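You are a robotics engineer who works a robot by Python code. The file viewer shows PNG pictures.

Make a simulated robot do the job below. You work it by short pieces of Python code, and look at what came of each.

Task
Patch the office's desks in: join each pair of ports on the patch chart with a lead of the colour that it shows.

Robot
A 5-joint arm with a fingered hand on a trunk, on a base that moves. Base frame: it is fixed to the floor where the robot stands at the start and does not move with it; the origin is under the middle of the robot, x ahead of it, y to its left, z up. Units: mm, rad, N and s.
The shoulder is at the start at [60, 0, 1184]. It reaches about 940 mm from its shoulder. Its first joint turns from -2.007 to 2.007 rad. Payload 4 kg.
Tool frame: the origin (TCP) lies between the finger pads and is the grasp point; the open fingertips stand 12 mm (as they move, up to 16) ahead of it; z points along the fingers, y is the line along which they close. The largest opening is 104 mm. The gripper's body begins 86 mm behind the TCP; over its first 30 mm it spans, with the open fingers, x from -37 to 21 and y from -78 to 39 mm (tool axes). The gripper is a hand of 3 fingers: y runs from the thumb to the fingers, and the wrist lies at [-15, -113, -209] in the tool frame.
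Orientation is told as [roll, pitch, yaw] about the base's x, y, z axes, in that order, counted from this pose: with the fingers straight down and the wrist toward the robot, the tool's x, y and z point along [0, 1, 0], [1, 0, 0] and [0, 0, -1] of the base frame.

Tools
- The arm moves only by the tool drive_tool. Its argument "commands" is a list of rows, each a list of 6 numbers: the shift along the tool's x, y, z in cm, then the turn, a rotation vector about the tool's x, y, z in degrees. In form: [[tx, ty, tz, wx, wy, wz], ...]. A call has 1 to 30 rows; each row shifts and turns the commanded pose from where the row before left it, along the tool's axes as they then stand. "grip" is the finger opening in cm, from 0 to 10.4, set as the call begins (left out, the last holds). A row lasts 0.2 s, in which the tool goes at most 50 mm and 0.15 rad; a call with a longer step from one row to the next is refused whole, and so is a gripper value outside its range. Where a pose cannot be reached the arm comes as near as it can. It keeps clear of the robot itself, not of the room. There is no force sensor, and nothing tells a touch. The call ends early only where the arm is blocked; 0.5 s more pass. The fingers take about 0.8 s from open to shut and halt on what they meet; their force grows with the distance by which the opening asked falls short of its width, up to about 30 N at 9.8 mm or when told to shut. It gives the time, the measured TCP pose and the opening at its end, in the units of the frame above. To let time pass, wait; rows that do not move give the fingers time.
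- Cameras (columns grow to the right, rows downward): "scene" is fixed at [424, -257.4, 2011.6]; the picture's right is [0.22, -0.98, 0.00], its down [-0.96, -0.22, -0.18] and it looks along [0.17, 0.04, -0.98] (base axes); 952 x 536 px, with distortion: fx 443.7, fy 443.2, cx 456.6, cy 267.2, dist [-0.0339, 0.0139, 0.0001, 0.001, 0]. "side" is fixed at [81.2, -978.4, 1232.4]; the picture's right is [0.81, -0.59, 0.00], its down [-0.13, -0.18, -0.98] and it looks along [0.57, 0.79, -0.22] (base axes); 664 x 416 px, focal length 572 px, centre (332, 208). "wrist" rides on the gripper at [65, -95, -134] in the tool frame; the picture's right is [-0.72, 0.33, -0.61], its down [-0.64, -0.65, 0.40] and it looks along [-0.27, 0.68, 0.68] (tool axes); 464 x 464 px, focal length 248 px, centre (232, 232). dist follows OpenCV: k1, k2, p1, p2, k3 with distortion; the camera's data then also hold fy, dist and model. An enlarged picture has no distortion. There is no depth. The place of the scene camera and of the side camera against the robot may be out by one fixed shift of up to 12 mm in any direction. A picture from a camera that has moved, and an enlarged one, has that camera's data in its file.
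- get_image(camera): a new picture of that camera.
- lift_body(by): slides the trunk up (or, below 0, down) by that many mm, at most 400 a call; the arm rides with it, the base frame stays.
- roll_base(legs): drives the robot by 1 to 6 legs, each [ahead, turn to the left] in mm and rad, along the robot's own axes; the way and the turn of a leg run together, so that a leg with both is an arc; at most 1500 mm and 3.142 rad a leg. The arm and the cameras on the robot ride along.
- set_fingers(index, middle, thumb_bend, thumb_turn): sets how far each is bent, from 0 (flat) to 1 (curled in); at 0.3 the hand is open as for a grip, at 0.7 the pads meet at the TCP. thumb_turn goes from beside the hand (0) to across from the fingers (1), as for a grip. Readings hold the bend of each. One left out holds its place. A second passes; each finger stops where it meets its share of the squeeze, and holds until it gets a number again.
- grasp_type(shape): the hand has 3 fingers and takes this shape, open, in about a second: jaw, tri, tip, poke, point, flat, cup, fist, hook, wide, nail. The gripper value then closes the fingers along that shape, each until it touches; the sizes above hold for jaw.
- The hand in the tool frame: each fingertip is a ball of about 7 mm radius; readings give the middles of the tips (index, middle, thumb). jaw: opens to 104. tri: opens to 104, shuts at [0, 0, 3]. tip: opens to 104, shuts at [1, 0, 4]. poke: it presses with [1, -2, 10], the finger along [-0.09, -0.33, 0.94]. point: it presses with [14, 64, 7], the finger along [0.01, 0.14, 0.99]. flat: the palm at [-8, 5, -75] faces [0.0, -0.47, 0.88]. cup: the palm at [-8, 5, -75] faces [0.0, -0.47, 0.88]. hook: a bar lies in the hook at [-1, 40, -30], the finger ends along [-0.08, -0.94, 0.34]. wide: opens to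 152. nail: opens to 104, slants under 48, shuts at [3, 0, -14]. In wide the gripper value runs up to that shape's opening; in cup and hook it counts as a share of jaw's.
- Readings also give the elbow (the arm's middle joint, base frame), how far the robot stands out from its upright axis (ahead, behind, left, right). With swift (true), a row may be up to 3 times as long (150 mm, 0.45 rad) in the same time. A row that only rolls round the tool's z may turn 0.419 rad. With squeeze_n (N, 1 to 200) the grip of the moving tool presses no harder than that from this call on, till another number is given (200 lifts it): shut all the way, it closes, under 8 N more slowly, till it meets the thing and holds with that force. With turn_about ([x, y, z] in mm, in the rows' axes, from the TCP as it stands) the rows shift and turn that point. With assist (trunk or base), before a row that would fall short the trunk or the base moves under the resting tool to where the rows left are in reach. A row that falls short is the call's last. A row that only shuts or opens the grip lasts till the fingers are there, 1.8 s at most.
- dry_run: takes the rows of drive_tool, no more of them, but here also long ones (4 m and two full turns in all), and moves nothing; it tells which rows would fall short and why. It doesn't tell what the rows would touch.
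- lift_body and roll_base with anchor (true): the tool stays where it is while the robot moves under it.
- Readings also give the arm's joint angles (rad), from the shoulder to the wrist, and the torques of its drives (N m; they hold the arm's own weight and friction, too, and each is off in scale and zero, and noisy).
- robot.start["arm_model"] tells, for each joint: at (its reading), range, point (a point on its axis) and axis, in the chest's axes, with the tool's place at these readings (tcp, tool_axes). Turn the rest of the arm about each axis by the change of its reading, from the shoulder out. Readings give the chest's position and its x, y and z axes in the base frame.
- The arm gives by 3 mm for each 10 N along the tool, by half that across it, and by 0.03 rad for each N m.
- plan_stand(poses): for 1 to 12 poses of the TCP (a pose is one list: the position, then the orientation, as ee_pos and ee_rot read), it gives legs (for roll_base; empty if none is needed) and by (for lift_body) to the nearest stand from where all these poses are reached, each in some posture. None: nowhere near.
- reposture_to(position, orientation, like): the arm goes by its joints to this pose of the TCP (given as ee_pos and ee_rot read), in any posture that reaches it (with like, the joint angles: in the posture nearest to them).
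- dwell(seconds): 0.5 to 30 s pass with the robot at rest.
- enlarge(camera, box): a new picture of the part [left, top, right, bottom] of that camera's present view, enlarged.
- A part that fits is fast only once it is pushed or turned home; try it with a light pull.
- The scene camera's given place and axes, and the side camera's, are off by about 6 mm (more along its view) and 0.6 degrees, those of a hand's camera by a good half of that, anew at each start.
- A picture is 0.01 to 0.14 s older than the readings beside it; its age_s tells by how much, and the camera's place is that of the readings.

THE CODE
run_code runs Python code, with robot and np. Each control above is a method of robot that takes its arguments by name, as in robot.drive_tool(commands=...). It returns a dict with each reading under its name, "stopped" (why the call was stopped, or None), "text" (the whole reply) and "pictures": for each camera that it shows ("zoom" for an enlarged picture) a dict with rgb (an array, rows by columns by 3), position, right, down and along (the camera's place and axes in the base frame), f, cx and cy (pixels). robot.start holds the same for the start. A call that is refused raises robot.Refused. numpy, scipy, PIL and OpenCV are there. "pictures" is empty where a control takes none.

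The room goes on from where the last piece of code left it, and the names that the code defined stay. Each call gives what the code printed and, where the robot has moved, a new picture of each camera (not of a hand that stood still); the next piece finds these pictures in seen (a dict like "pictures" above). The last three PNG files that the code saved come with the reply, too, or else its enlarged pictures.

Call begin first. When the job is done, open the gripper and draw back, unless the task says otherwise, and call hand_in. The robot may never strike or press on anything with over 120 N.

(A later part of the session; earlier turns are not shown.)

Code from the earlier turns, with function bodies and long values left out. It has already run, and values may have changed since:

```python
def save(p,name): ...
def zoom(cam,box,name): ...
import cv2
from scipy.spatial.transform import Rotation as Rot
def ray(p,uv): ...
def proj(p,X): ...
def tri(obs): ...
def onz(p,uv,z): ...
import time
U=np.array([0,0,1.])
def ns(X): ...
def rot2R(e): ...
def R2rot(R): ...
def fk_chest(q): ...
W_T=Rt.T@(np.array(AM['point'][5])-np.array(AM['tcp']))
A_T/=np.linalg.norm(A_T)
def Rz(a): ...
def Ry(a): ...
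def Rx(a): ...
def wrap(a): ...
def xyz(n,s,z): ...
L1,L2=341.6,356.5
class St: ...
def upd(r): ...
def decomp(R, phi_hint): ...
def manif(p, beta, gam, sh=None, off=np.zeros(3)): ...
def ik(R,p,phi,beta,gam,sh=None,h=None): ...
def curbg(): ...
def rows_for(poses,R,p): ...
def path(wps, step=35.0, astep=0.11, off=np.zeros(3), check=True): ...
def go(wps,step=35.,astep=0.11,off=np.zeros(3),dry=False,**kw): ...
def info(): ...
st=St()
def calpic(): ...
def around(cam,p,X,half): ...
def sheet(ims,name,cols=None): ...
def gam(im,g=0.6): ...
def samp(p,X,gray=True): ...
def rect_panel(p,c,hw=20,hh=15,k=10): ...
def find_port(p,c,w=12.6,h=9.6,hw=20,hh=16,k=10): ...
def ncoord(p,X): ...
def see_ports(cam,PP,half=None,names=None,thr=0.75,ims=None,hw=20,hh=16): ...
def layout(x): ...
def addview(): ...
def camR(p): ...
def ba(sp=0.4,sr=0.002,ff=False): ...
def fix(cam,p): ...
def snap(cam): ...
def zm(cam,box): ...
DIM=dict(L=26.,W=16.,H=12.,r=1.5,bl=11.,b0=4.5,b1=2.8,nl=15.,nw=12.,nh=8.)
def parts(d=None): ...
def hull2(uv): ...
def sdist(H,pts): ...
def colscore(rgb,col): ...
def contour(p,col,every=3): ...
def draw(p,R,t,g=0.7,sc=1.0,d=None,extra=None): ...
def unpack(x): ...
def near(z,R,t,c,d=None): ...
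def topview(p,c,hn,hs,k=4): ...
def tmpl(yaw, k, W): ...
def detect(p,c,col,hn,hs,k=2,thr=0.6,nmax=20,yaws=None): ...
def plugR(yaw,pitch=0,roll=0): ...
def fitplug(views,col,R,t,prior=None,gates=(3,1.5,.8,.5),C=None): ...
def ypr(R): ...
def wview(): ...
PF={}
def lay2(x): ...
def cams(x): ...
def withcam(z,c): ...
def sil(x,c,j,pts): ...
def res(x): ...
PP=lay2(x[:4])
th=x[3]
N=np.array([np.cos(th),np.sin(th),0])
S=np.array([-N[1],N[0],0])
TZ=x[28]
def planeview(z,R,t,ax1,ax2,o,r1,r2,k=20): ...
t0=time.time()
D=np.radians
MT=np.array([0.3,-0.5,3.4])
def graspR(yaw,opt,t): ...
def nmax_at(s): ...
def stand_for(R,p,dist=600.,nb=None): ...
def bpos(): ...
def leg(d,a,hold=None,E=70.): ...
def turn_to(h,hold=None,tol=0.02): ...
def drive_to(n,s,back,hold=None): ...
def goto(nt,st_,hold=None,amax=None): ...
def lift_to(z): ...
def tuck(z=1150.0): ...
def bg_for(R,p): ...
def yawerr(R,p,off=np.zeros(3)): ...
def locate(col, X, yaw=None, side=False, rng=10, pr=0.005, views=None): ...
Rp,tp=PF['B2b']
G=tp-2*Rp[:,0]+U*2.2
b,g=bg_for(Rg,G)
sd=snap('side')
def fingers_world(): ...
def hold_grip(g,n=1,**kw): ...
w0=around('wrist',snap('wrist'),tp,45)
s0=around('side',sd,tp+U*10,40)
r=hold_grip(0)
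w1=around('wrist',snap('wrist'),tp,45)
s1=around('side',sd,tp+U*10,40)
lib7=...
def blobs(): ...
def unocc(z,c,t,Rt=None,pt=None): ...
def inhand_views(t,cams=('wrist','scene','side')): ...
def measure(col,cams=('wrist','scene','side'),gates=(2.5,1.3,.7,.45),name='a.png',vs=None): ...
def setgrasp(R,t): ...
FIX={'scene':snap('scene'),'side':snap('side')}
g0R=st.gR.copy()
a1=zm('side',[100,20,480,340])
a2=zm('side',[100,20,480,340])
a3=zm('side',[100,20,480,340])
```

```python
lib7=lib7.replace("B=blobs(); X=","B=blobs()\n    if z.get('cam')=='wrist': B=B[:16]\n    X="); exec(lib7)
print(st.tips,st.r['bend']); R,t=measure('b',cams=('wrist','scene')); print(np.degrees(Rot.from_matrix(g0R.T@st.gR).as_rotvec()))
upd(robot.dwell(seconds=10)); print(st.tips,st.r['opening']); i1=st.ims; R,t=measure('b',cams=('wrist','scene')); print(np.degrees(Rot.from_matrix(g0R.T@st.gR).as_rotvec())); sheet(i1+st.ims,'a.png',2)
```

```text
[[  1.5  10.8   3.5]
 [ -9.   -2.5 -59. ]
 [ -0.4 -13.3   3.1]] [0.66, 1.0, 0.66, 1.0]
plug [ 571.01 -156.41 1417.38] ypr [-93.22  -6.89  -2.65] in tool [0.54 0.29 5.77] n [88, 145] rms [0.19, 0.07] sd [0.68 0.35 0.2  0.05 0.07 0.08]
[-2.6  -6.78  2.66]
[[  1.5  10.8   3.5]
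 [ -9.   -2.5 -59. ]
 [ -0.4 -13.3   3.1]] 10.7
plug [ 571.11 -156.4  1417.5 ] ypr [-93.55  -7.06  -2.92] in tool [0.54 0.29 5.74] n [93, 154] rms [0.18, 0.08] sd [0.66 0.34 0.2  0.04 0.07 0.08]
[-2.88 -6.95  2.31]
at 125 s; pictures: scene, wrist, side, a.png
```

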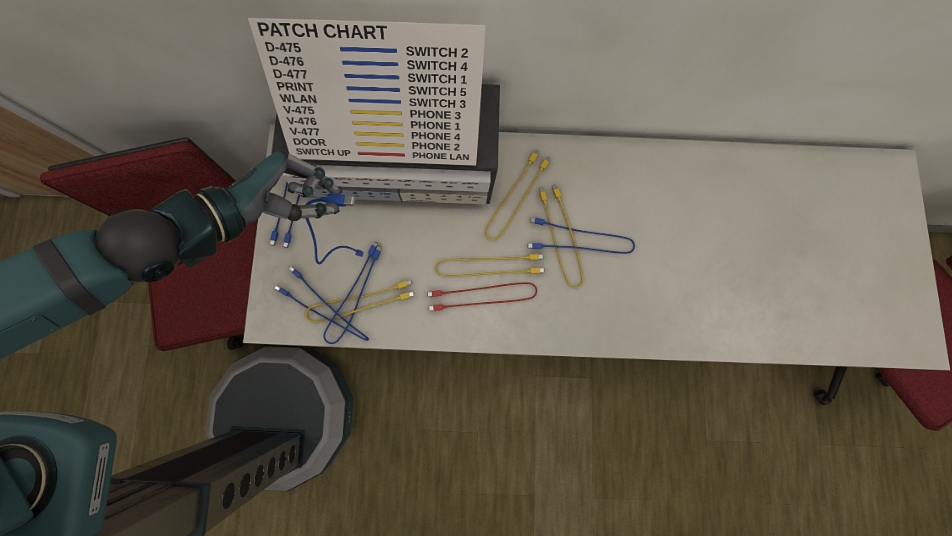

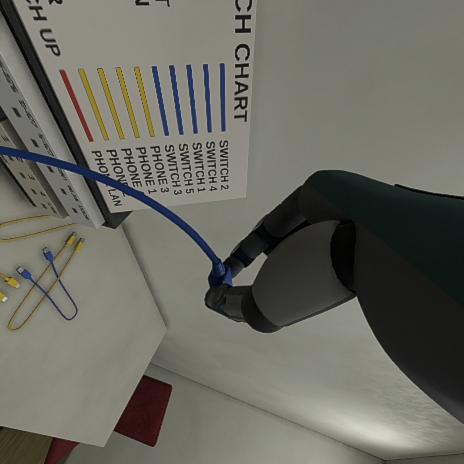

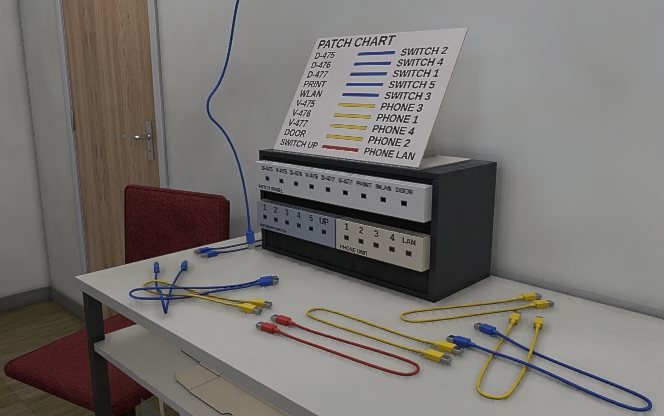

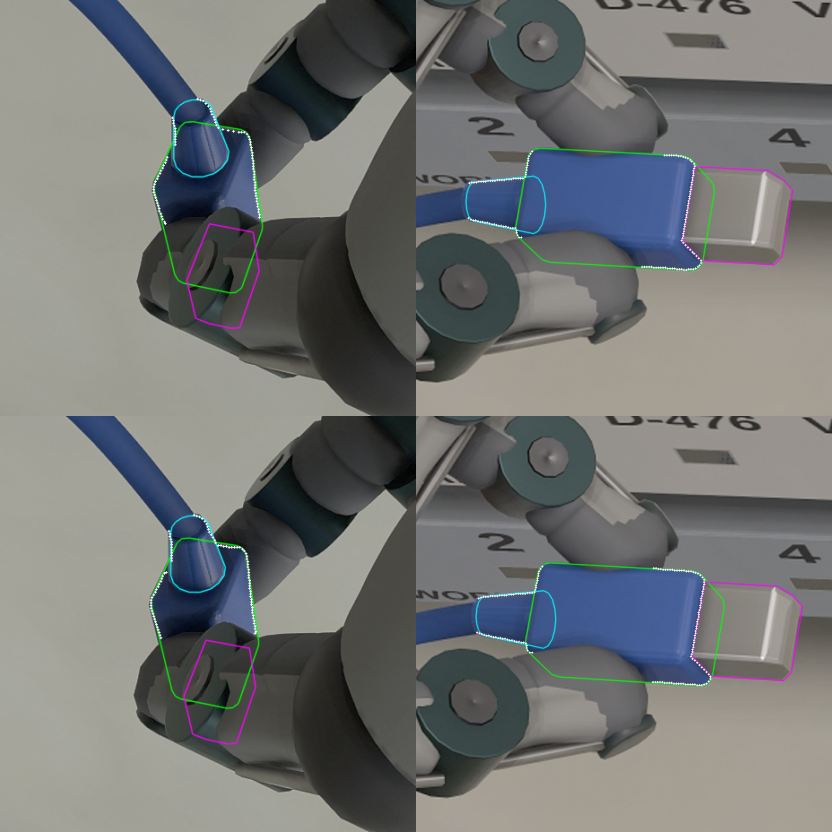

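```python
lib8=r'''
def carry_to(nt,st_,hn=520.,E=90.):
    # base travel with a lead hanging from the hand; the hand stays over the table
    def hold(): return xyz(hn,bpos()[1],hz)
    hz=st.p[2]; n0,s0,h=bpos()
    if abs(st_-s0)>=70:
        go([(hold(),None,None)],step=30)
        lane=-45. if max(s0,st_)>380 else 0.
        if n0>lane+5: leg((lane-n0)/np.cos(h),0)
        n0,s0,h=bpos(); a=np.arctan2(st_-s0,min(lane,nt)-n0)
        leg(0,wrap(a-h),hold,E); n0,s0,h=bpos(); e=wrap(a-h)
        if abs(e)>0.012: leg(0,e)
        n0,s0,h=bpos(); d=(lane-n0)*np.cos(h)+(st_-s0)*np.sin(h)
        while abs(d)>1400: leg(1000,0); d-=1000
        leg(d,0); n0,s0,h=bpos()
        if abs(st_-s0)>6: leg((st_-s0)/np.sin(h),0)
        leg(0,-bpos()[2],hold,E)
    goto(nt,st_,hold=st.p.copy())
def views(name='a.png',box=(230,120,690,370)):
    z=zm('scene',box); save(z,name); return z
'''
exec(lib8)
t0=time.time(); carry_to(70,-950); info(); print(time.time()-t0)
R,t=measure('b',cams=('wrist',),name=None); print(np.degrees(Rot.from_matrix(g0R.T@st.gR).as_rotvec()))
go([(xyz(660,-1020,1400),None,None)],step=15); upd(robot.dwell(seconds=2)); info()
```

```text
Traceback (most recent call last):
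  File "code29", line 23, in <module>
    t0=time.time(); carry_to(70,-950); info(); print(time.time()-t0)
                    ~~~~~~~~^^^^^^^^^
RuntimeError: out of reach at [ 536.99  197.23 1421.6 ] q=[ 0.35 -0.33  0.    2.4   0.    0.04 -1.1 ] D=322
at 125 s; pictures: none, as the robot has not moved
```

```python
lib8=lib8.replace("""        go([(hold(),None,None)],step=30)
""","").replace("""leg((lane-n0)/np.cos(h),0)
""","""leg((lane-n0)/np.cos(h),0)
        go([(hold(),None,None)],step=25)
""").replace("hn=520.","hn=570."); exec(lib8)
t0=time.time(); carry_to(0,-950); info(); print(time.time()-t0)
R,t=measure('b',cams=('wrist',),name='b.png'); print(np.degrees(Rot.from_matrix(g0R.T@st.gR).as_rotvec()))
go([(xyz(660,-1020,1400),None,None)],step=15); upd(robot.dwell(seconds=2)); info()
```

```text
t 170.0 tcp(nsz) [ 566.54 -879.01 1422.8 ] phi,beta,gam [ 20.64 119.94 -63.45] base [  -2.78 -943.61 1370.6 ] h 4.9 open 11.4 q [-0.27 -0.12  2.21 -0.01 -1.11]
59.181522369384766
plug [ 570.71 -880.36 1417.95] ypr [-23.88 -21.27  -4.35] in tool [1.1  1.15 6.34] n [72] rms [0.19] sd [1.54 1.34 1.23 1.23 0.3  0.33]
[ -2.15 -20.67  12.79]
t 176.0 tcp(nsz) [  660.37 -1021.87  1399.5 ] phi,beta,gam [  5.43 120.06 -63.96] base [  -2.46 -944.07 1370.6 ] h 5.0 open 11.6 q [-0.01  0.17  1.95 -0.03 -1.11]
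at 176 s; pictures: scene, wrist, side, b.png
```

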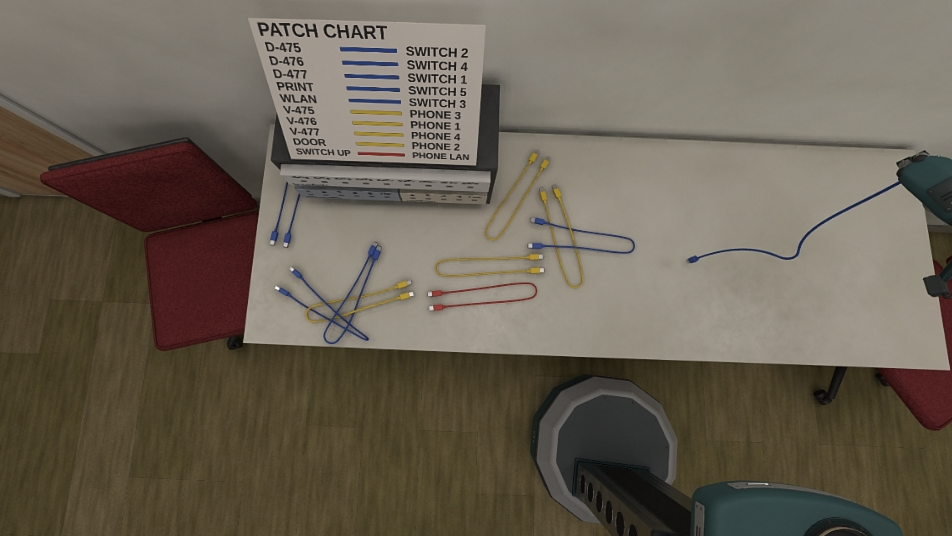

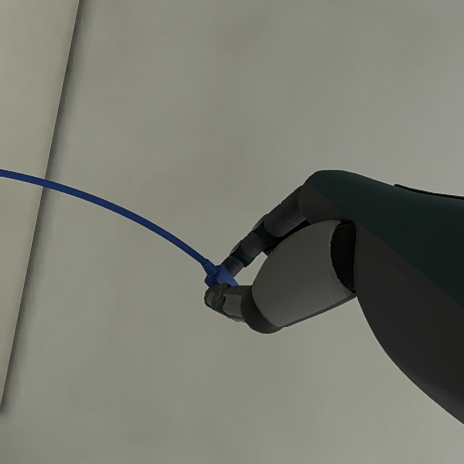

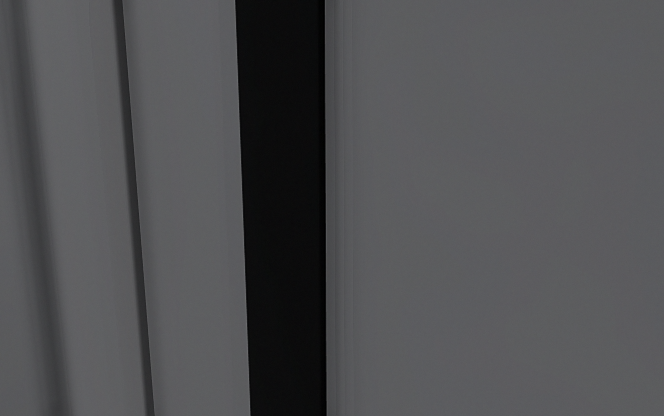

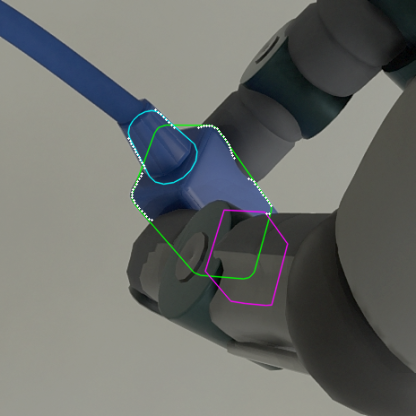

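```python
lift_to(1300); z1=zm('scene',(560,130,952,380))
go([(xyz(640,-1060,1200),None,None)],step=15); z2=zm('scene',(560,130,952,380))
lift_to(1120); z3=zm('scene',(560,130,952,380))
go([(xyz(690,-1100,880),None,None)],step=15); z4=zm('scene',(560,130,952,380)); info()
sheet([cv2.resize(z['rgb'],None,fx=.6,fy=.6,interpolation=cv2.INTER_AREA) for z in (z1,z2,z3,z4)],'a.png',2)
```

```text
t 188.5 tcp(nsz) [  688.8  -1099.45   878.9 ] phi,beta,gam [ -1.04 120.3  -63.5 ] base [  -1.72 -945.12 1121.1 ] h 5.0 open 11.6 q [ 0.11  0.81  1.88 -0.6  -1.11]
at 188 s; pictures: scene, wrist, side, a.png
```

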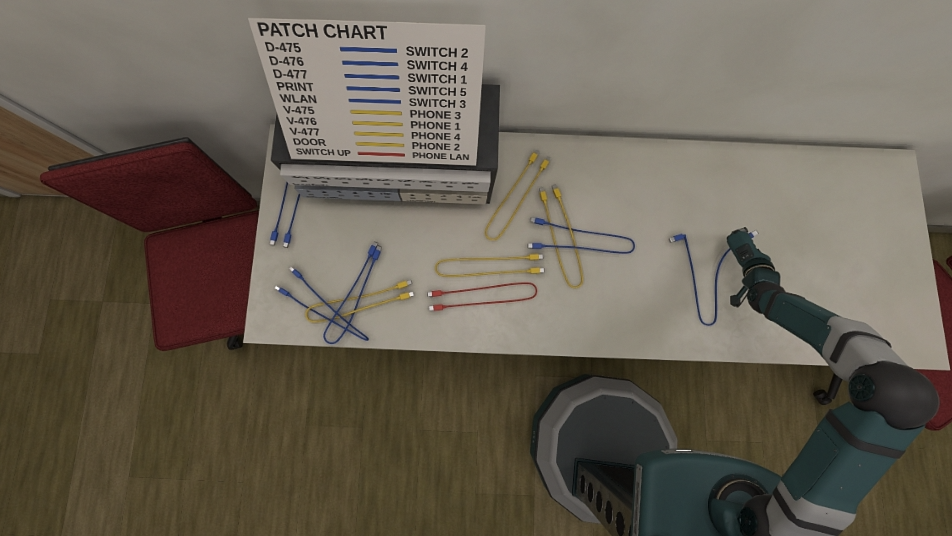

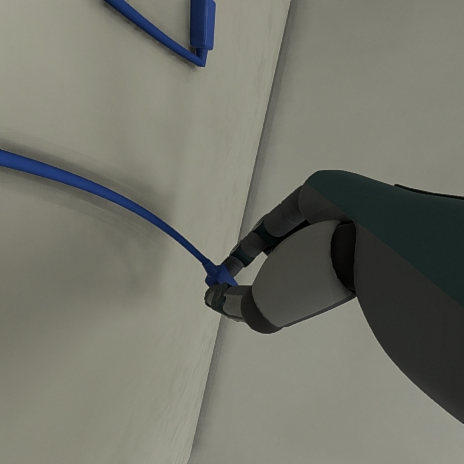

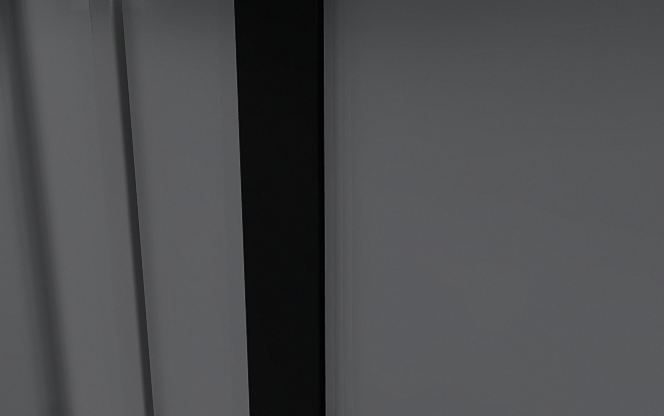

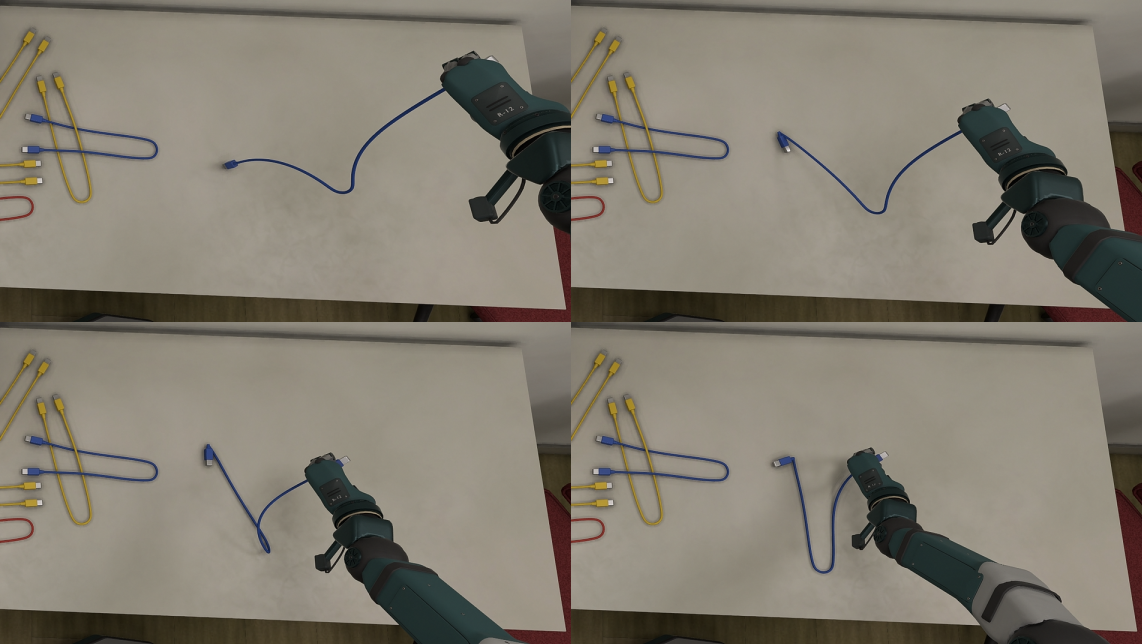

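```python
Mg=st.p+st.R@MT
go([(xyz(700,-1060,TZ+30),None,None)],off=MT,step=15); go([(xyz(700,-1060,TZ+10),None,None)],off=MT,step=6)
w=snap('wrist'); a1=around('wrist',w,st.p,50)
hold_grip(2.6,2); go([(st.p+U*25,None,None)],step=10); go([(xyz(640,-1020,950),None,None)]); w=snap('wrist')
X=onz(FIX['scene'],(680,238),TZ+6); a2=around('scene',FIX['scene'],X,30); a3=around('wrist',w,X,50)
sheet([gam(a1),gam(a3),a2['rgb'][36:500,240:700]],'a.png')
```

```text
at 195 s; pictures: scene, wrist, side, a.png
```

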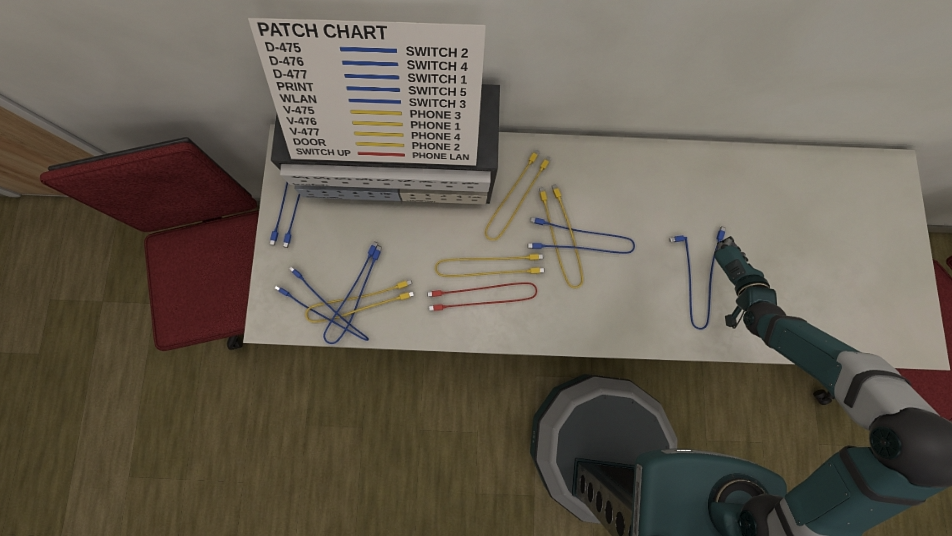

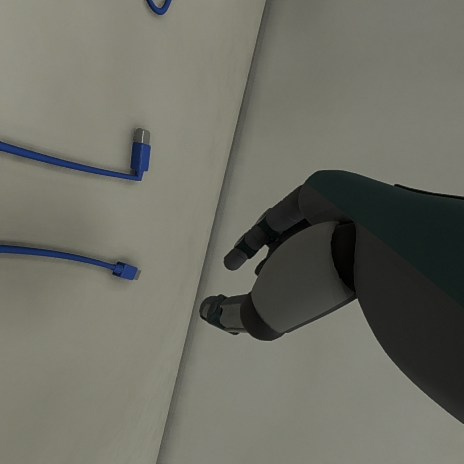

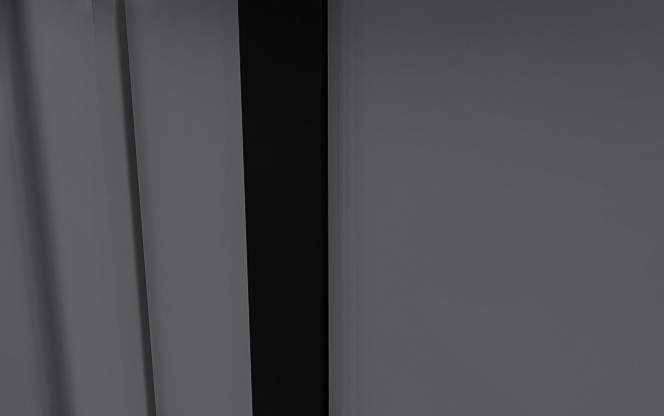

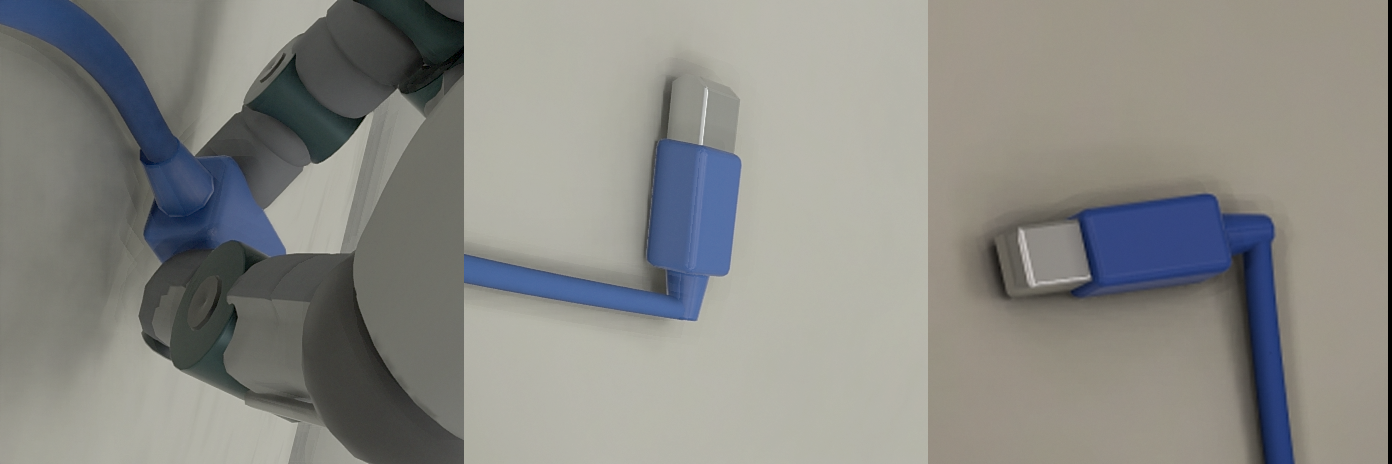

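```python
sc0=fix('scene',robot.start['pictures']['scene']); sd0=fix('side',robot.start['pictures']['side'])
for nm,u1,u2 in [('chart TL',(249,18),(305,36)),('chart TR',(485,25),(467,28)),('chart BL',(291,159),(274,150)),('chart BR',(476,166),(418,166)),('box top FL',(272,160),(259,151)),('box top FR',(497,170),(440,174)),('box top BR',(500,85),(497,163))]:
    X,e=tri([(sc0,u1),(sd0,u2)]); print(nm,ns(X),np.round(e,1))
lib9=r'''
HS=np.array([[0,-27,-15,11],[2,22,-13,11],[0,-42,-45,13],[5,34,-35,13],[-14,35,-35,13],[-11,10,-30,11],[0,-35,-75,24],[10,35,-80,14],[-16,35,-80,14],[-6,0,-100,28],[-8,-45,-115,32],[-15,-70,-150,45],[-15,-113,-209,52],[65,-95,-134,25],[40,-90,-145,14]],float)
def boxd(P,lo,hi):
    q=np.maximum(np.array(lo)-P,P-np.array(hi)); return np.linalg.norm(np.maximum(q,0),axis=1)+np.minimum(q.max(1),0)
def clearance(R,p,q=None,sh=None):
    X=HS[:,:3]@R.T+p; r=HS[:,3]
    if q is not None:
        sh=st.sh if sh is None else sh; W=p+R@W_T; v=(W-sh)*[1,1,0]; v/=np.linalg.norm(v); a=q[1]+0.109; El=sh+L1*(np.sin(a)*v+np.cos(a)*U)
        X=np.r_[X,[W+(El-W)*u for u in (.25,.5,.75,1)]]; r=np.r_[r,[55,58,60,70]]
    P=np.c_[X@N,X@S,X[:,2]]
    dt=boxd(P,[360,-1660,0],[1000,240,TZ])-r; db=boxd(P,[750,-425,TZ],[1000,120,1080])-r; dw=1000-P[:,0]-r
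    c,s_=np.cos(CHA),np.sin(CHA); Q=np.c_[(P[:,0]-CH0)*c-(P[:,2]-1075)*s_,P[:,1],(P[:,0]-CH0)*s_+(P[:,2]-1075)*c]
    dc=boxd(Q,[0,-375,0],[120,70,345])-r; dch=boxd(P,[640,240,0],[1000,900,1020])-r
    return np.array([dt.min(),min(db.min(),dc.min(),dw.min(),dch.min())])
CH0=778.; CHA=D(24)
def grasp_pose(Rp,tp,opt,t,dyaw=0,back=2.,tiph=7.8):
    yaw=np.arctan2(Rp[:,0]@S,Rp[:,0]@N); Rg=graspR(yaw+D(dyaw),opt,D(t)); d=np.cos(yaw)*N+np.sin(yaw)*S
    G=(tp-back*d)*[1,1,0]+U*max(TZ+tiph,tp[2]+0.5); return Rg,G
def try_stand(Rg,G,shz=1100.,nbs=(70,30,-20,-80,-160)):
    p=G-Rg@MT
    for nb in nbs:
        nb,sb,k=stand_for(Rg,p,nb=nb)
        if nb>nmax_at(sb)+.1 or not -1330<sb<750 or k<0: continue
        sh=xyz(nb+60,sb,shz); v=p-sh; phi,b,g=decomp(Rg,np.arctan2(v[1],v[0])); q,ok,Dw=ik(Rg,p,phi,b,g,sh,th)
        q2,ok2,_=ik(Rg,p+U*90,phi,b,g,sh,th)
        if ok and ok2 and Dw<680 and q[1]>-0.2 and q[3]<2.45 and abs(g)<2.9: return dict(nb=nb,sb=sb,D=Dw,az=np.degrees(wrap(phi-th)),b=np.degrees(b),g=np.degrees(g),cl=clearance(Rg,p,q,sh))
def options(Rp,tp,ts=(-50,-35,-20,0,20,35,50)):
    for opt in (2,1):
        for t in ts:
            o=try_stand(*grasp_pose(Rp,tp,opt,t))
            if o: print(opt,t,{k:np.round(v).tolist() for k,v in o.items()})
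def safe_go(wps,mt=3.,mo=4.,**kw):
    _,poses=path(wps,off=kw.get('off',np.zeros(3)),step=20)
    for R,p in poses:
        v=p+R@W_T-st.sh; phi,b,g=decomp(R,np.arctan2(v[1],v[0])); c=clearance(R,p,ik(R,p,phi,b,g)[0])
        if c[0]<mt or c[1]<mo: raise RuntimeError(f'clearance {c} at {ns(p)}')
    return go(wps,**kw)
'''
exec(lib9)
options(*PF['Ra']); print(try_stand(graspR(0,2,D(50)),PP['LAN']-15*N),try_stand(graspR(0,2,D(50)),PP['D475']-15*N))
```

```text
chart TL [ 909.48   59.16 1342.77] [15.5 15.5]
chart TR [ 929.26 -361.53 1334.6 ] [0.5 0.5]
chart BL [ 779.89   57.16 1073.36] [1.2 1.2]
chart BR [ 776.09 -363.36 1078.46] [0.7 0.7]
box top FL [ 776.2   104.87 1067.51] [1.6 1.6]
box top FR [ 773.45 -412.6  1068.81] [2.1 2.1]
box top BR [ 986.14 -413.01 1067.51] [0.6 0.6]
2 -20 {'nb': 70, 'sb': -488.0, 'D': 581.0, 'az': 33.0, 'b': 221.0, 'g': -149.0, 'cl': [13.0, 85.0]}
2 20 {'nb': 70, 'sb': -175.0, 'D': 529.0, 'az': -16.0, 'b': 221.0, 'g': 149.0, 'cl': [12.0, 64.0]}
2 35 {'nb': 70, 'sb': -88.0, 'D': 592.0, 'az': -29.0, 'b': 229.0, 'g': 131.0, 'cl': [9.0, 56.0]}
1 -50 {'nb': 70, 'sb': 45.0, 'D': 337.0, 'az': -37.0, 'b': 121.0, 'g': -63.0, 'cl': [6.0, 190.0]}
1 -35 {'nb': 70, 'sb': -45.0, 'D': 306.0, 'az': -29.0, 'b': 131.0, 'g': -49.0, 'cl': [9.0, 189.0]}
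1 -20 {'nb': 30, 'sb': -150.0, 'D': 323.0, 'az': -16.0, 'b': 139.0, 'g': -31.0, 'cl': [12.0, 187.0]}
1 0 {'nb': 30, 'sb': -357.0, 'D': 324.0, 'az': 8.0, 'b': 143.0, 'g': 0.0, 'cl': [13.0, 184.0]}
1 20 {'nb': 70, 'sb': -565.0, 'D': 349.0, 'az': 33.0, 'b': 139.0, 'g': 31.0, 'cl': [13.0, 180.0]}
1 35 {'nb': 70, 'sb': -728.0, 'D': 432.0, 'az': 46.0, 'b': 131.0, 'g': 49.0, 'cl': [11.0, 177.0]}
1 50 {'nb': 70, 'sb': -875.0, 'D': 527.0, 'az': 54.0, 'b': 121.0, 'g': 63.0, 'cl': [8.0, 175.0]}
{'nb': 70, 'sb': np.float64(-925.287344351478), 'D': np.float64(635.7595550842886), 'az': np.float64(44.53026779288729), 'b': np.float64(120.88691047659906), 'g': np.float64(-63.2063942848565), 'cl': array([93.14, 17.14])} {'nb': 70, 'sb': np.float64(-511.28734435147805), 'D': np.float64(637.3609109834376), 'az': np.float64(44.53026779288729), 'b': np.float64(120.88691047659906), 'g': np.float64(-63.2063942848565), 'cl': array([188.14,  17.14])}
at 195 s; pictures: none, as the robot has not moved
```

```python
lib10=r'''
def over(p,z): return p*[1,1,0]+U*z
def travel(nb,sb,shz=1100.):
    n0,s0,h=bpos()
    if abs(n0-nb)>5 or abs(s0-sb)>8 or abs(h)>0.2:
        if st.sh[2]<1050 or st.sh[2]>1200: lift_to(1100)
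        tuck(); goto(nb,sb)
    lift_to(shz)
def approach(G,b,g,hz=30.,grip=2.4,high=None):
    # to a hover point over G from wherever the hand is
    M=st.p+st.R@MT; H=G+U*hz; _,b0,g0=curbg()
    far=np.linalg.norm((M-H)[:2])>60 or abs(b-b0)+abs(g-g0)>0.5
    if far:
        zt=high or max(G[2]+150,990); wps=[]
        if M[2]<zt-10: wps.append((over(M,zt),None,None))
        A=over(G,zt); 
        if A@N>630 and -520<A@S<220: A=A-N*(A@N-630)
        wps+=[(A,b,g),(G+U*max(hz,70),b,g)]; safe_go(wps,off=MT,grip=grip)
    safe_go([(H,b,g)],off=MT,grip=grip,step=20)
def settle(G,b,g,off=MT,tol=0.9,n=2,**kw):
    for _ in range(n):
        if np.linalg.norm(st.p+st.R@off-G)<tol: break
        go([(G,b,g)],off=off,step=8,**kw)
def flatfit(vs,col,Rp,tp,side=False,pr=0.02,zs=0.15):
    k=[0,2] if side else [0,1]; hz=(DIM['W'] if side else DIM['H'])/2
    C=[unocc(z,contour(z,col)[0],tp) for z in vs]
    R,t,CS,cov=fitplug(vs,col,Rp,tp,prior=lambda R,t:np.r_[R[2,k]/pr,(t[2]-TZ-hz)/zs,(t-tp)[:2]/3,Rot.from_matrix(Rp.T@R).as_rotvec()/0.1],C=C,gates=(2.5,1.3,.7))
    return R,t,CS
def small(im,h=416,w=416):
    im=im['rgb'] if isinstance(im,dict) else im
    im=cv2.resize(im,None,fx=h/im.shape[0],fy=h/im.shape[0],interpolation=cv2.INTER_AREA); return im[:,max(0,(im.shape[1]-w)//2):][:,:w]
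def pick(col,Rp,tp,opt,t,dyaw=0,side=False,move=True,opening=2.4,back=2.,nbs=(70,30,-20,-80,-160),close=True,tiph=7.8,refine=True,hz=30.):
    Rg,G=grasp_pose(Rp,tp,opt,t,dyaw,back,tiph)
    if move:
        ye=yawerr(Rg,G,MT); b,g=bg_for(Rg,G); R_,p_,phi=manif(G,b,g,off=MT); q,ok,Dw=ik(R_,p_,phi,b,g)
        if abs(ye)>1.5 or not ok or Dw>685 or q[1]<-0.2 or q[3]>2.45:
            o=try_stand(Rg,G,nbs=nbs); assert o,'no stand'; travel(o['nb'],o['sb'])
    b,g=bg_for(Rg,G); approach(G,b,g,hz=hz,grip=opening); st.pims=[]
    if refine:
        w=snap('wrist'); z=around('wrist',w,tp,45); R2,t2,CS=flatfit([z],col,Rp,tp,side)
        sh=t2-tp; print('yawerr %.1f'%yawerr(Rg,G,MT),'wrist refit',ns(sh),ypr(R2)[0]-ypr(Rp)[0],len(CS[0])); st.pims.append(small(draw(z,R2,t2,extra=CS[0])))
        if len(CS[0])>90 and np.linalg.norm(sh)<4: G=G+0.5*sh*[1,1,0]; tp=tp+0.5*sh*[1,1,0]
        elif len(CS[0])<40 or np.linalg.norm(sh)>=4: sheet(st.pims,'a.png'); raise RuntimeError('plug not where expected')
    go([(G+U*10,b,g)],off=MT,step=10); go([(G+U*1.0,b,g)],off=MT,step=5); settle(G,b,g,tol=0.8,n=1)
    print('at grasp err',ns(st.p+st.R@MT-G))
    if close: close_on(col,Rp,tp)
def close_on(col,Rp,tp):
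    hold_grip(0); setgrasp(Rp,tp); print('opening',st.r['opening'])
    if not 6.5<st.r['opening']<16: raise RuntimeError('odd opening')
    go([(st.p+U*25,None,None)],step=8); measure(col,cams=('wrist',),name=None); st.pims+=st.ims; sheet(st.pims,'a.png')
def place_pose(X,yaw,gap=1.5,opn=4.,brange=(100,235),flat=None):
    # least tilt of the held plug for a given heading of its nose
    from scipy.optimize import minimize
    best=None; _,b0,g0=curbg()
    def ev(x):
        R,p,phi=manif(over(X,TZ+12),x[0],x[1],off=st.gt); Rp=R@st.gR
        return R,p,phi,Rp,wrap(np.arctan2(Rp[:,0]@S,Rp[:,0]@N)-yaw),np.arccos(np.clip(Rp[:,2]@U if flat is None else flat(Rp),-1,1))
    for bs in (130,170,205):
        for gs in (-120,-40,40,120):
            s=minimize(lambda x:(lambda e:e[5]**2+30*e[4]**2)(ev(x)),D([bs,gs]),bounds=[D(brange),D([-168,168])],method='L-BFGS-B')
            R,p,phi,Rp,ye,tl=ev(s.x); q,ok,Dw=ik(R,p,phi,*s.x)
            if ok and clearance(R,p,q)[1]>8 and (best is None or s.fun<best[0]-1e-4): best=(s.fun,s.x,R,p,Rp,ye,tl)
    _,x,R,p,Rp,ye,tl=best; t=p+R@st.gt
    tips=np.array([st.tips[0]+[0,opn,0],st.tips[2]-[0,opn,0],st.tips[0],st.tips[2]])@R.T+p
    low=min((np.concatenate(parts())@Rp.T+t)[:,2].min(),tips[:,2].min()-7.3,((HS[:,:3]@R.T+p)[:,2]-HS[:,3]).min()-1)
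    t=t+U*(TZ+gap-low); print('place: b,g',np.degrees(x),'tilt %.0f'%np.degrees(tl),'ypr',ypr(Rp),'height %.1f'%(t[2]-TZ))
    return t,x[0],x[1]
def set_down(t,b,g,opening=2.3):
    go([(t+U*12,b,g)],off=st.gt,step=15); go([(t,b,g)],off=st.gt,step=5); settle(t,b,g,off=st.gt,tol=1.2,n=1)
    hold_grip(opening,2); go([(st.p+U*35,None,None)],step=9,grip=opening+0.4)
'''
exec(lib10)
Rp,tp=PF['Rb']; pick('r',Rp,tp,1,0); info()
t,b,g=place_pose(xyz(570,-185,0),D(5))
safe_go([(st.p+st.R@st.gt+U*25,None,None),(t+U*45,b,g)],off=st.gt,step=20); info()
```

```text
yawerr -0.1 wrist refit [0.15 0.58 0.06] 0.33122009053619195 112
at grasp err [1.17 0.26 0.99]
opening 9.2
plug [ 477.26 -280.95  850.92] ypr [102.19   0.11   1.7 ] in tool [2.9  0.54 5.88] n [81] rms [0.11] sd [1.97 0.84 0.58 0.62 0.19 0.77]
t 219.2 tcp(nsz) [ 477.12 -283.91  856.8 ] phi,beta,gam [ 18.41 142.71   0.09] base [ -20.54 -365.96 1101.  ] h 11.3 open 9.2 q [-0.12  0.46  2.36 -0.33  0.  ]
place: b,g [190.21 103.58] tilt 38 ypr [ 4.77  7.87 37.06] height 15.8
t 223.8 tcp(nsz) [ 568.43 -187.64  886.1 ] phi,beta,gam [ 25.58 190.33 104.1 ] base [ -20.54 -365.96 1101.  ] h 11.3 open 9.2 q [-0.24  0.81  1.41  1.1   1.81]
at 224 s; pictures: scene, wrist, side, a.png
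```

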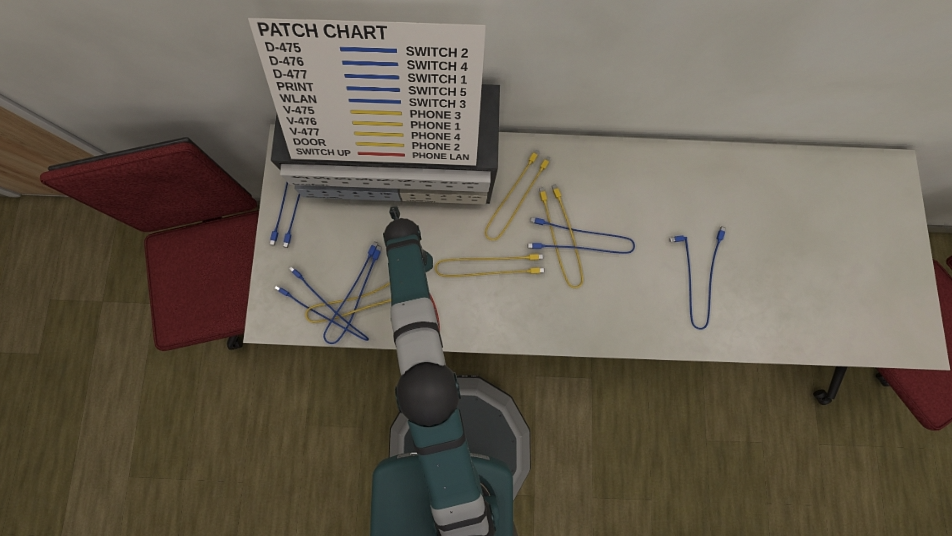

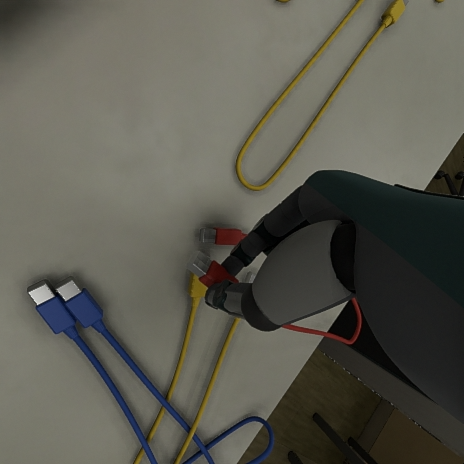

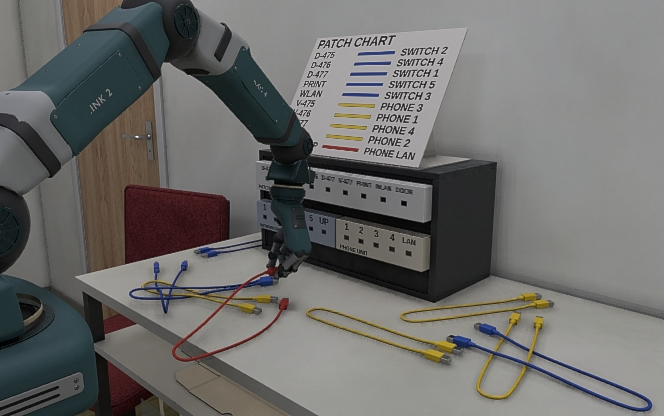

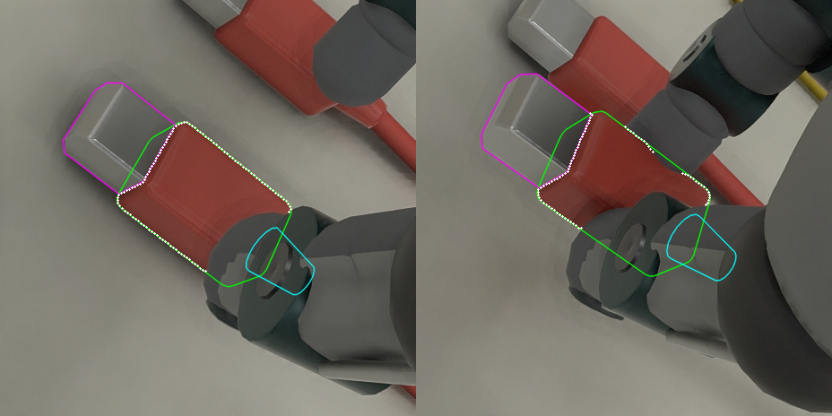

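```python
for n_ in (680,660,640):
    try: t,b,g=place_pose(xyz(n_,-200,0),D(0)); print(n_); break
    except Exception as e: print(n_,e)
safe_go([(t+U*40,b,g)],off=st.gt,step=15); measure('r',cams=('wrist',),name='b.png')
t,b,g=place_pose(t,D(0)); set_down(t,b,g)
go([(st.p+U*60-N*60,None,None)]); tuck(); views()
```

```text
place: b,g [ 100. -168.] tilt 118 ypr [-77.1    8.34 118.48] height 85.9
680
plug [ 679.43 -200.4   945.8 ] ypr [-81.28  15.44 117.41] in tool [ 3.59 -0.68  4.36] n [88] rms [0.13] sd [1.74 0.94 0.82 0.9  0.78 0.15]
place: b,g [ 100. -168.] tilt 116 ypr [-81.33  15.33 117.14] height 86.2
at 245 s; pictures: scene, wrist, side, b.png, a.png
```

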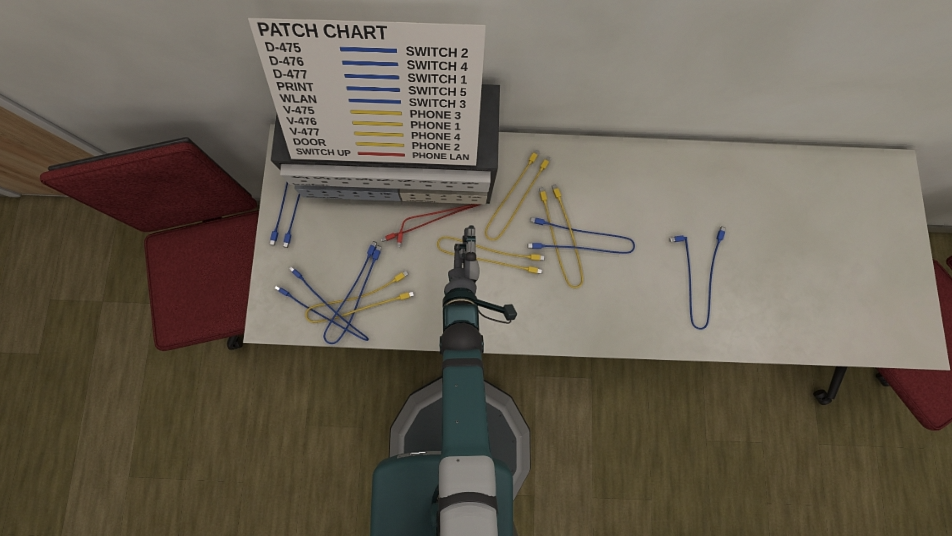

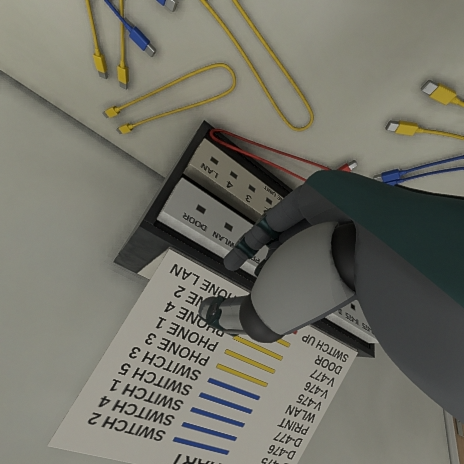

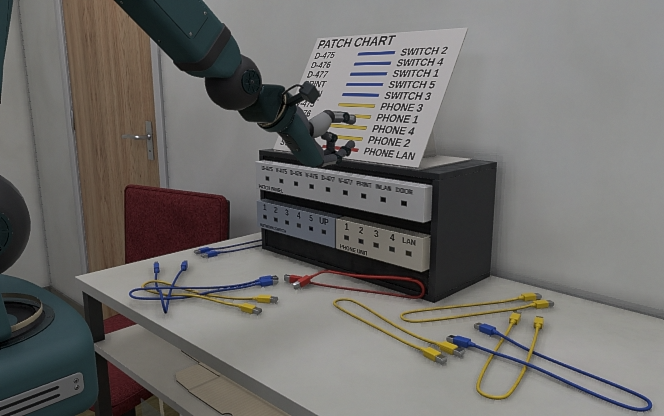

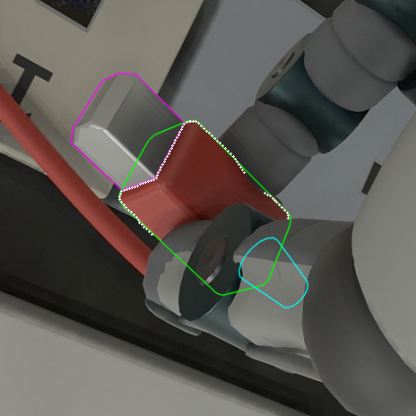

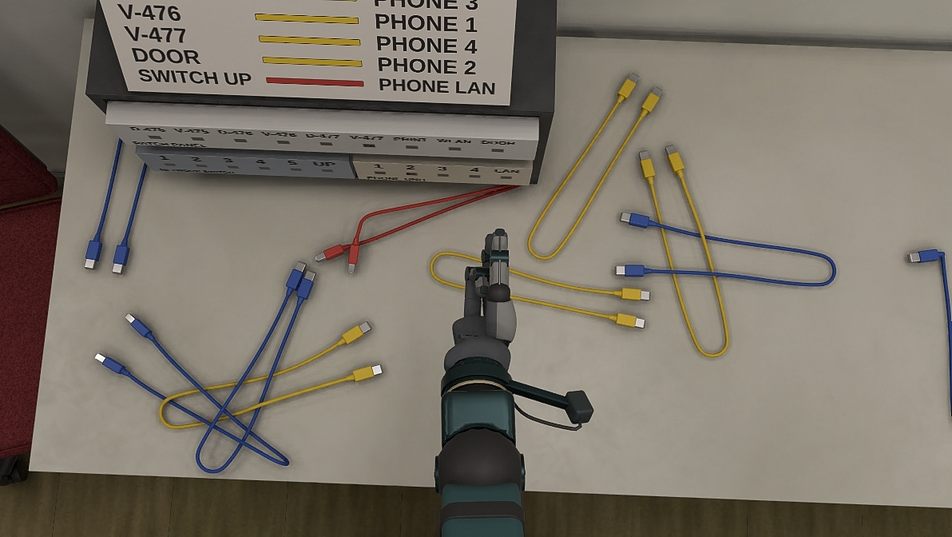

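```python
lib10=lib10.replace("if ok and clearance(R,p,q)[1]>8 and","if ok and abs(ye)<D(4) and tl<D(maxtilt) and clearance(R,p,q)[1]>8 and").replace("flat=None):","flat=None,maxtilt=41):").replace("    _,x,R,p,Rp,ye,tl=best;","    if best is None: raise RuntimeError('no place pose')\n    _,x,R,p,Rp,ye,tl=best;"); exec(lib10)
X=xyz(660,-175,TZ+6); a=around('scene',FIX['scene'],X,45); b_=around('side',FIX['side'],X,45)
for d_ in detect(a,X,'r',40,40,thr=0.45): print(ns(d_[0]),np.degrees(d_[1]),d_[2])
sheet([small(a,416,600),b_],'a.png')
```

```text
[ 666.5  -141.    825.91] 114.99999999999997 0.9221871495246887
[ 664.5  -167.5   825.91] 175.0 0.764004111289978
[ 674.   -171.    825.91] -14.999999999999982 0.6491307616233826
[ 672.5  -161.    825.91] -80.00000000000001 0.5804528594017029
[ 672.   -149.5   825.91] -49.99999999999994 0.5774701833724976
[ 654.5  -168.5   825.91] 175.0 0.5085424184799194
[ 683.   -166.5   825.91] 4.999999999999995 0.4958593249320984
[ 658.   -135.    825.91] 140.0 0.4546281099319458
at 245 s; pictures: a.png
```

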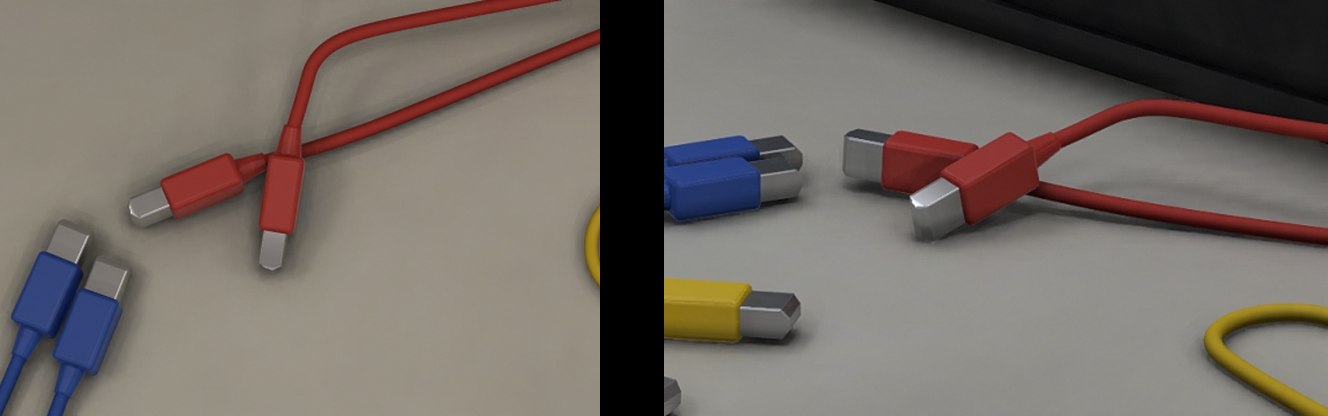

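```python
X=xyz(664.5,-167.5,TZ+14); vs=[around('scene',FIX['scene'],X,25),around('side',FIX['side'],X,22)]
Rr,tr,CS,cov=fitplug(vs,'r',plugR(D(175),D(22),D(90)),X,gates=(4,2,1,.6)); print(ns(tr),ypr(Rr))
sheet([small(draw(z,Rr,tr,extra=c),416,600) for z,c in zip(vs,CS)],'a.png')
options(Rr,tr,ts=(-55,-50,-45,-35,35,45,50))
```

```text
[ 663.57 -168.89  832.26] [172.    15.59  82.54]
2 -55 {'nb': 70, 'sb': 419.0, 'D': 604.0, 'az': -51.0, 'b': 117.0, 'g': 67.0, 'cl': [10.0, 85.0]}
1 -55 {'nb': 70, 'sb': -504.0, 'D': 452.0, 'az': 35.0, 'b': 117.0, 'g': -67.0, 'cl': [10.0, 85.0]}
1 -50 {'nb': 70, 'sb': -533.0, 'D': 473.0, 'az': 37.0, 'b': 121.0, 'g': -63.0, 'cl': [11.0, 84.0]}
1 -45 {'nb': 70, 'sb': -569.0, 'D': 501.0, 'az': 39.0, 'b': 124.0, 'g': -59.0, 'cl': [12.0, 83.0]}
1 -35 {'nb': 70, 'sb': -673.0, 'D': 585.0, 'az': 45.0, 'b': 131.0, 'g': -49.0, 'cl': [14.0, 77.0]}
at 245 s; pictures: a.png
```

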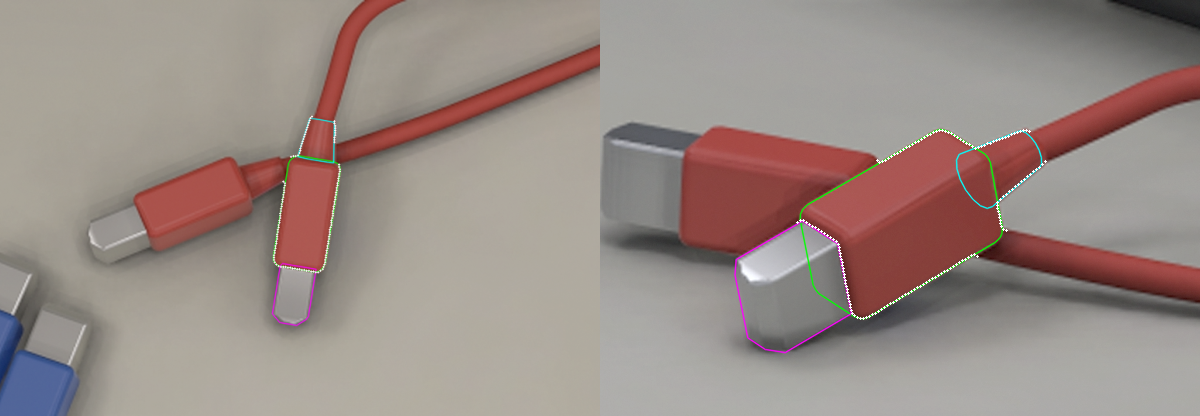

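```python
def tpose(G,opt,t):
    # hand pose from the present stand with the pinch line level; gives the heading of the nose that goes with it
    Rg=graspR(0,opt,D(t)); a=Rg@A_T; phi,b,g=decomp(Rg,np.arctan2(a[1],a[0])); R,p,_=manif(G,b,g,off=MT); y=R[:,1]
    d=np.cross(U,y)*(1 if opt==1 else -1)
    return b,g,np.degrees(np.arctan2(d@S,d@N))
pick('r',Rr,tr,1,-45,side=True,opening=2.1,back=-1,refine=False); info()
M=st.p+st.R@MT; wps=[(xyz(630,-190,900),None,None)]
for t_,z in ((-25,940),(0,960),(20,960)):
    G=xyz(620,-200,z); b,g,y=tpose(G,1,t_); wps.append((G,b,g)); print(t_,y)
safe_go(wps,off=MT,step=20,astep=0.08); info(); w=snap('wrist'); sheet(st.pims+[small(around('wrist',w,st.p,50))],'a.png')
```

```text
at grasp err [1.64 3.21 8.84]
opening 8.3
plug [ 664.49 -173.77  840.41] ypr [173.02  12.84  84.18] in tool [ 5.18 -5.22 11.38] n [33] rms [0.23] sd [2.16 2.15 3.04 1.76 1.18 1.06]
t 268.3 tcp(nsz) [ 661.04 -167.84  852.1 ] phi,beta,gam [ 48.5  125.33 -59.05] base [  67.55 -563.55 1100.8 ] h 9.3 open 0.1 q [-0.68  0.84  1.77 -0.42 -1.03]
-25 156.79491235410404
0 125.0505538099722
20 99.020154674867
t 274.4 tcp(nsz) [ 620.2  -200.98  964.1 ] phi,beta,gam [ 43.36 138.99  31.22] base [  67.53 -563.64 1100.8 ] h 9.3 open 0.1 q [-0.59  0.5   1.86  0.06  0.55]
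at 274 s; pictures: scene, wrist, side, a.png
```

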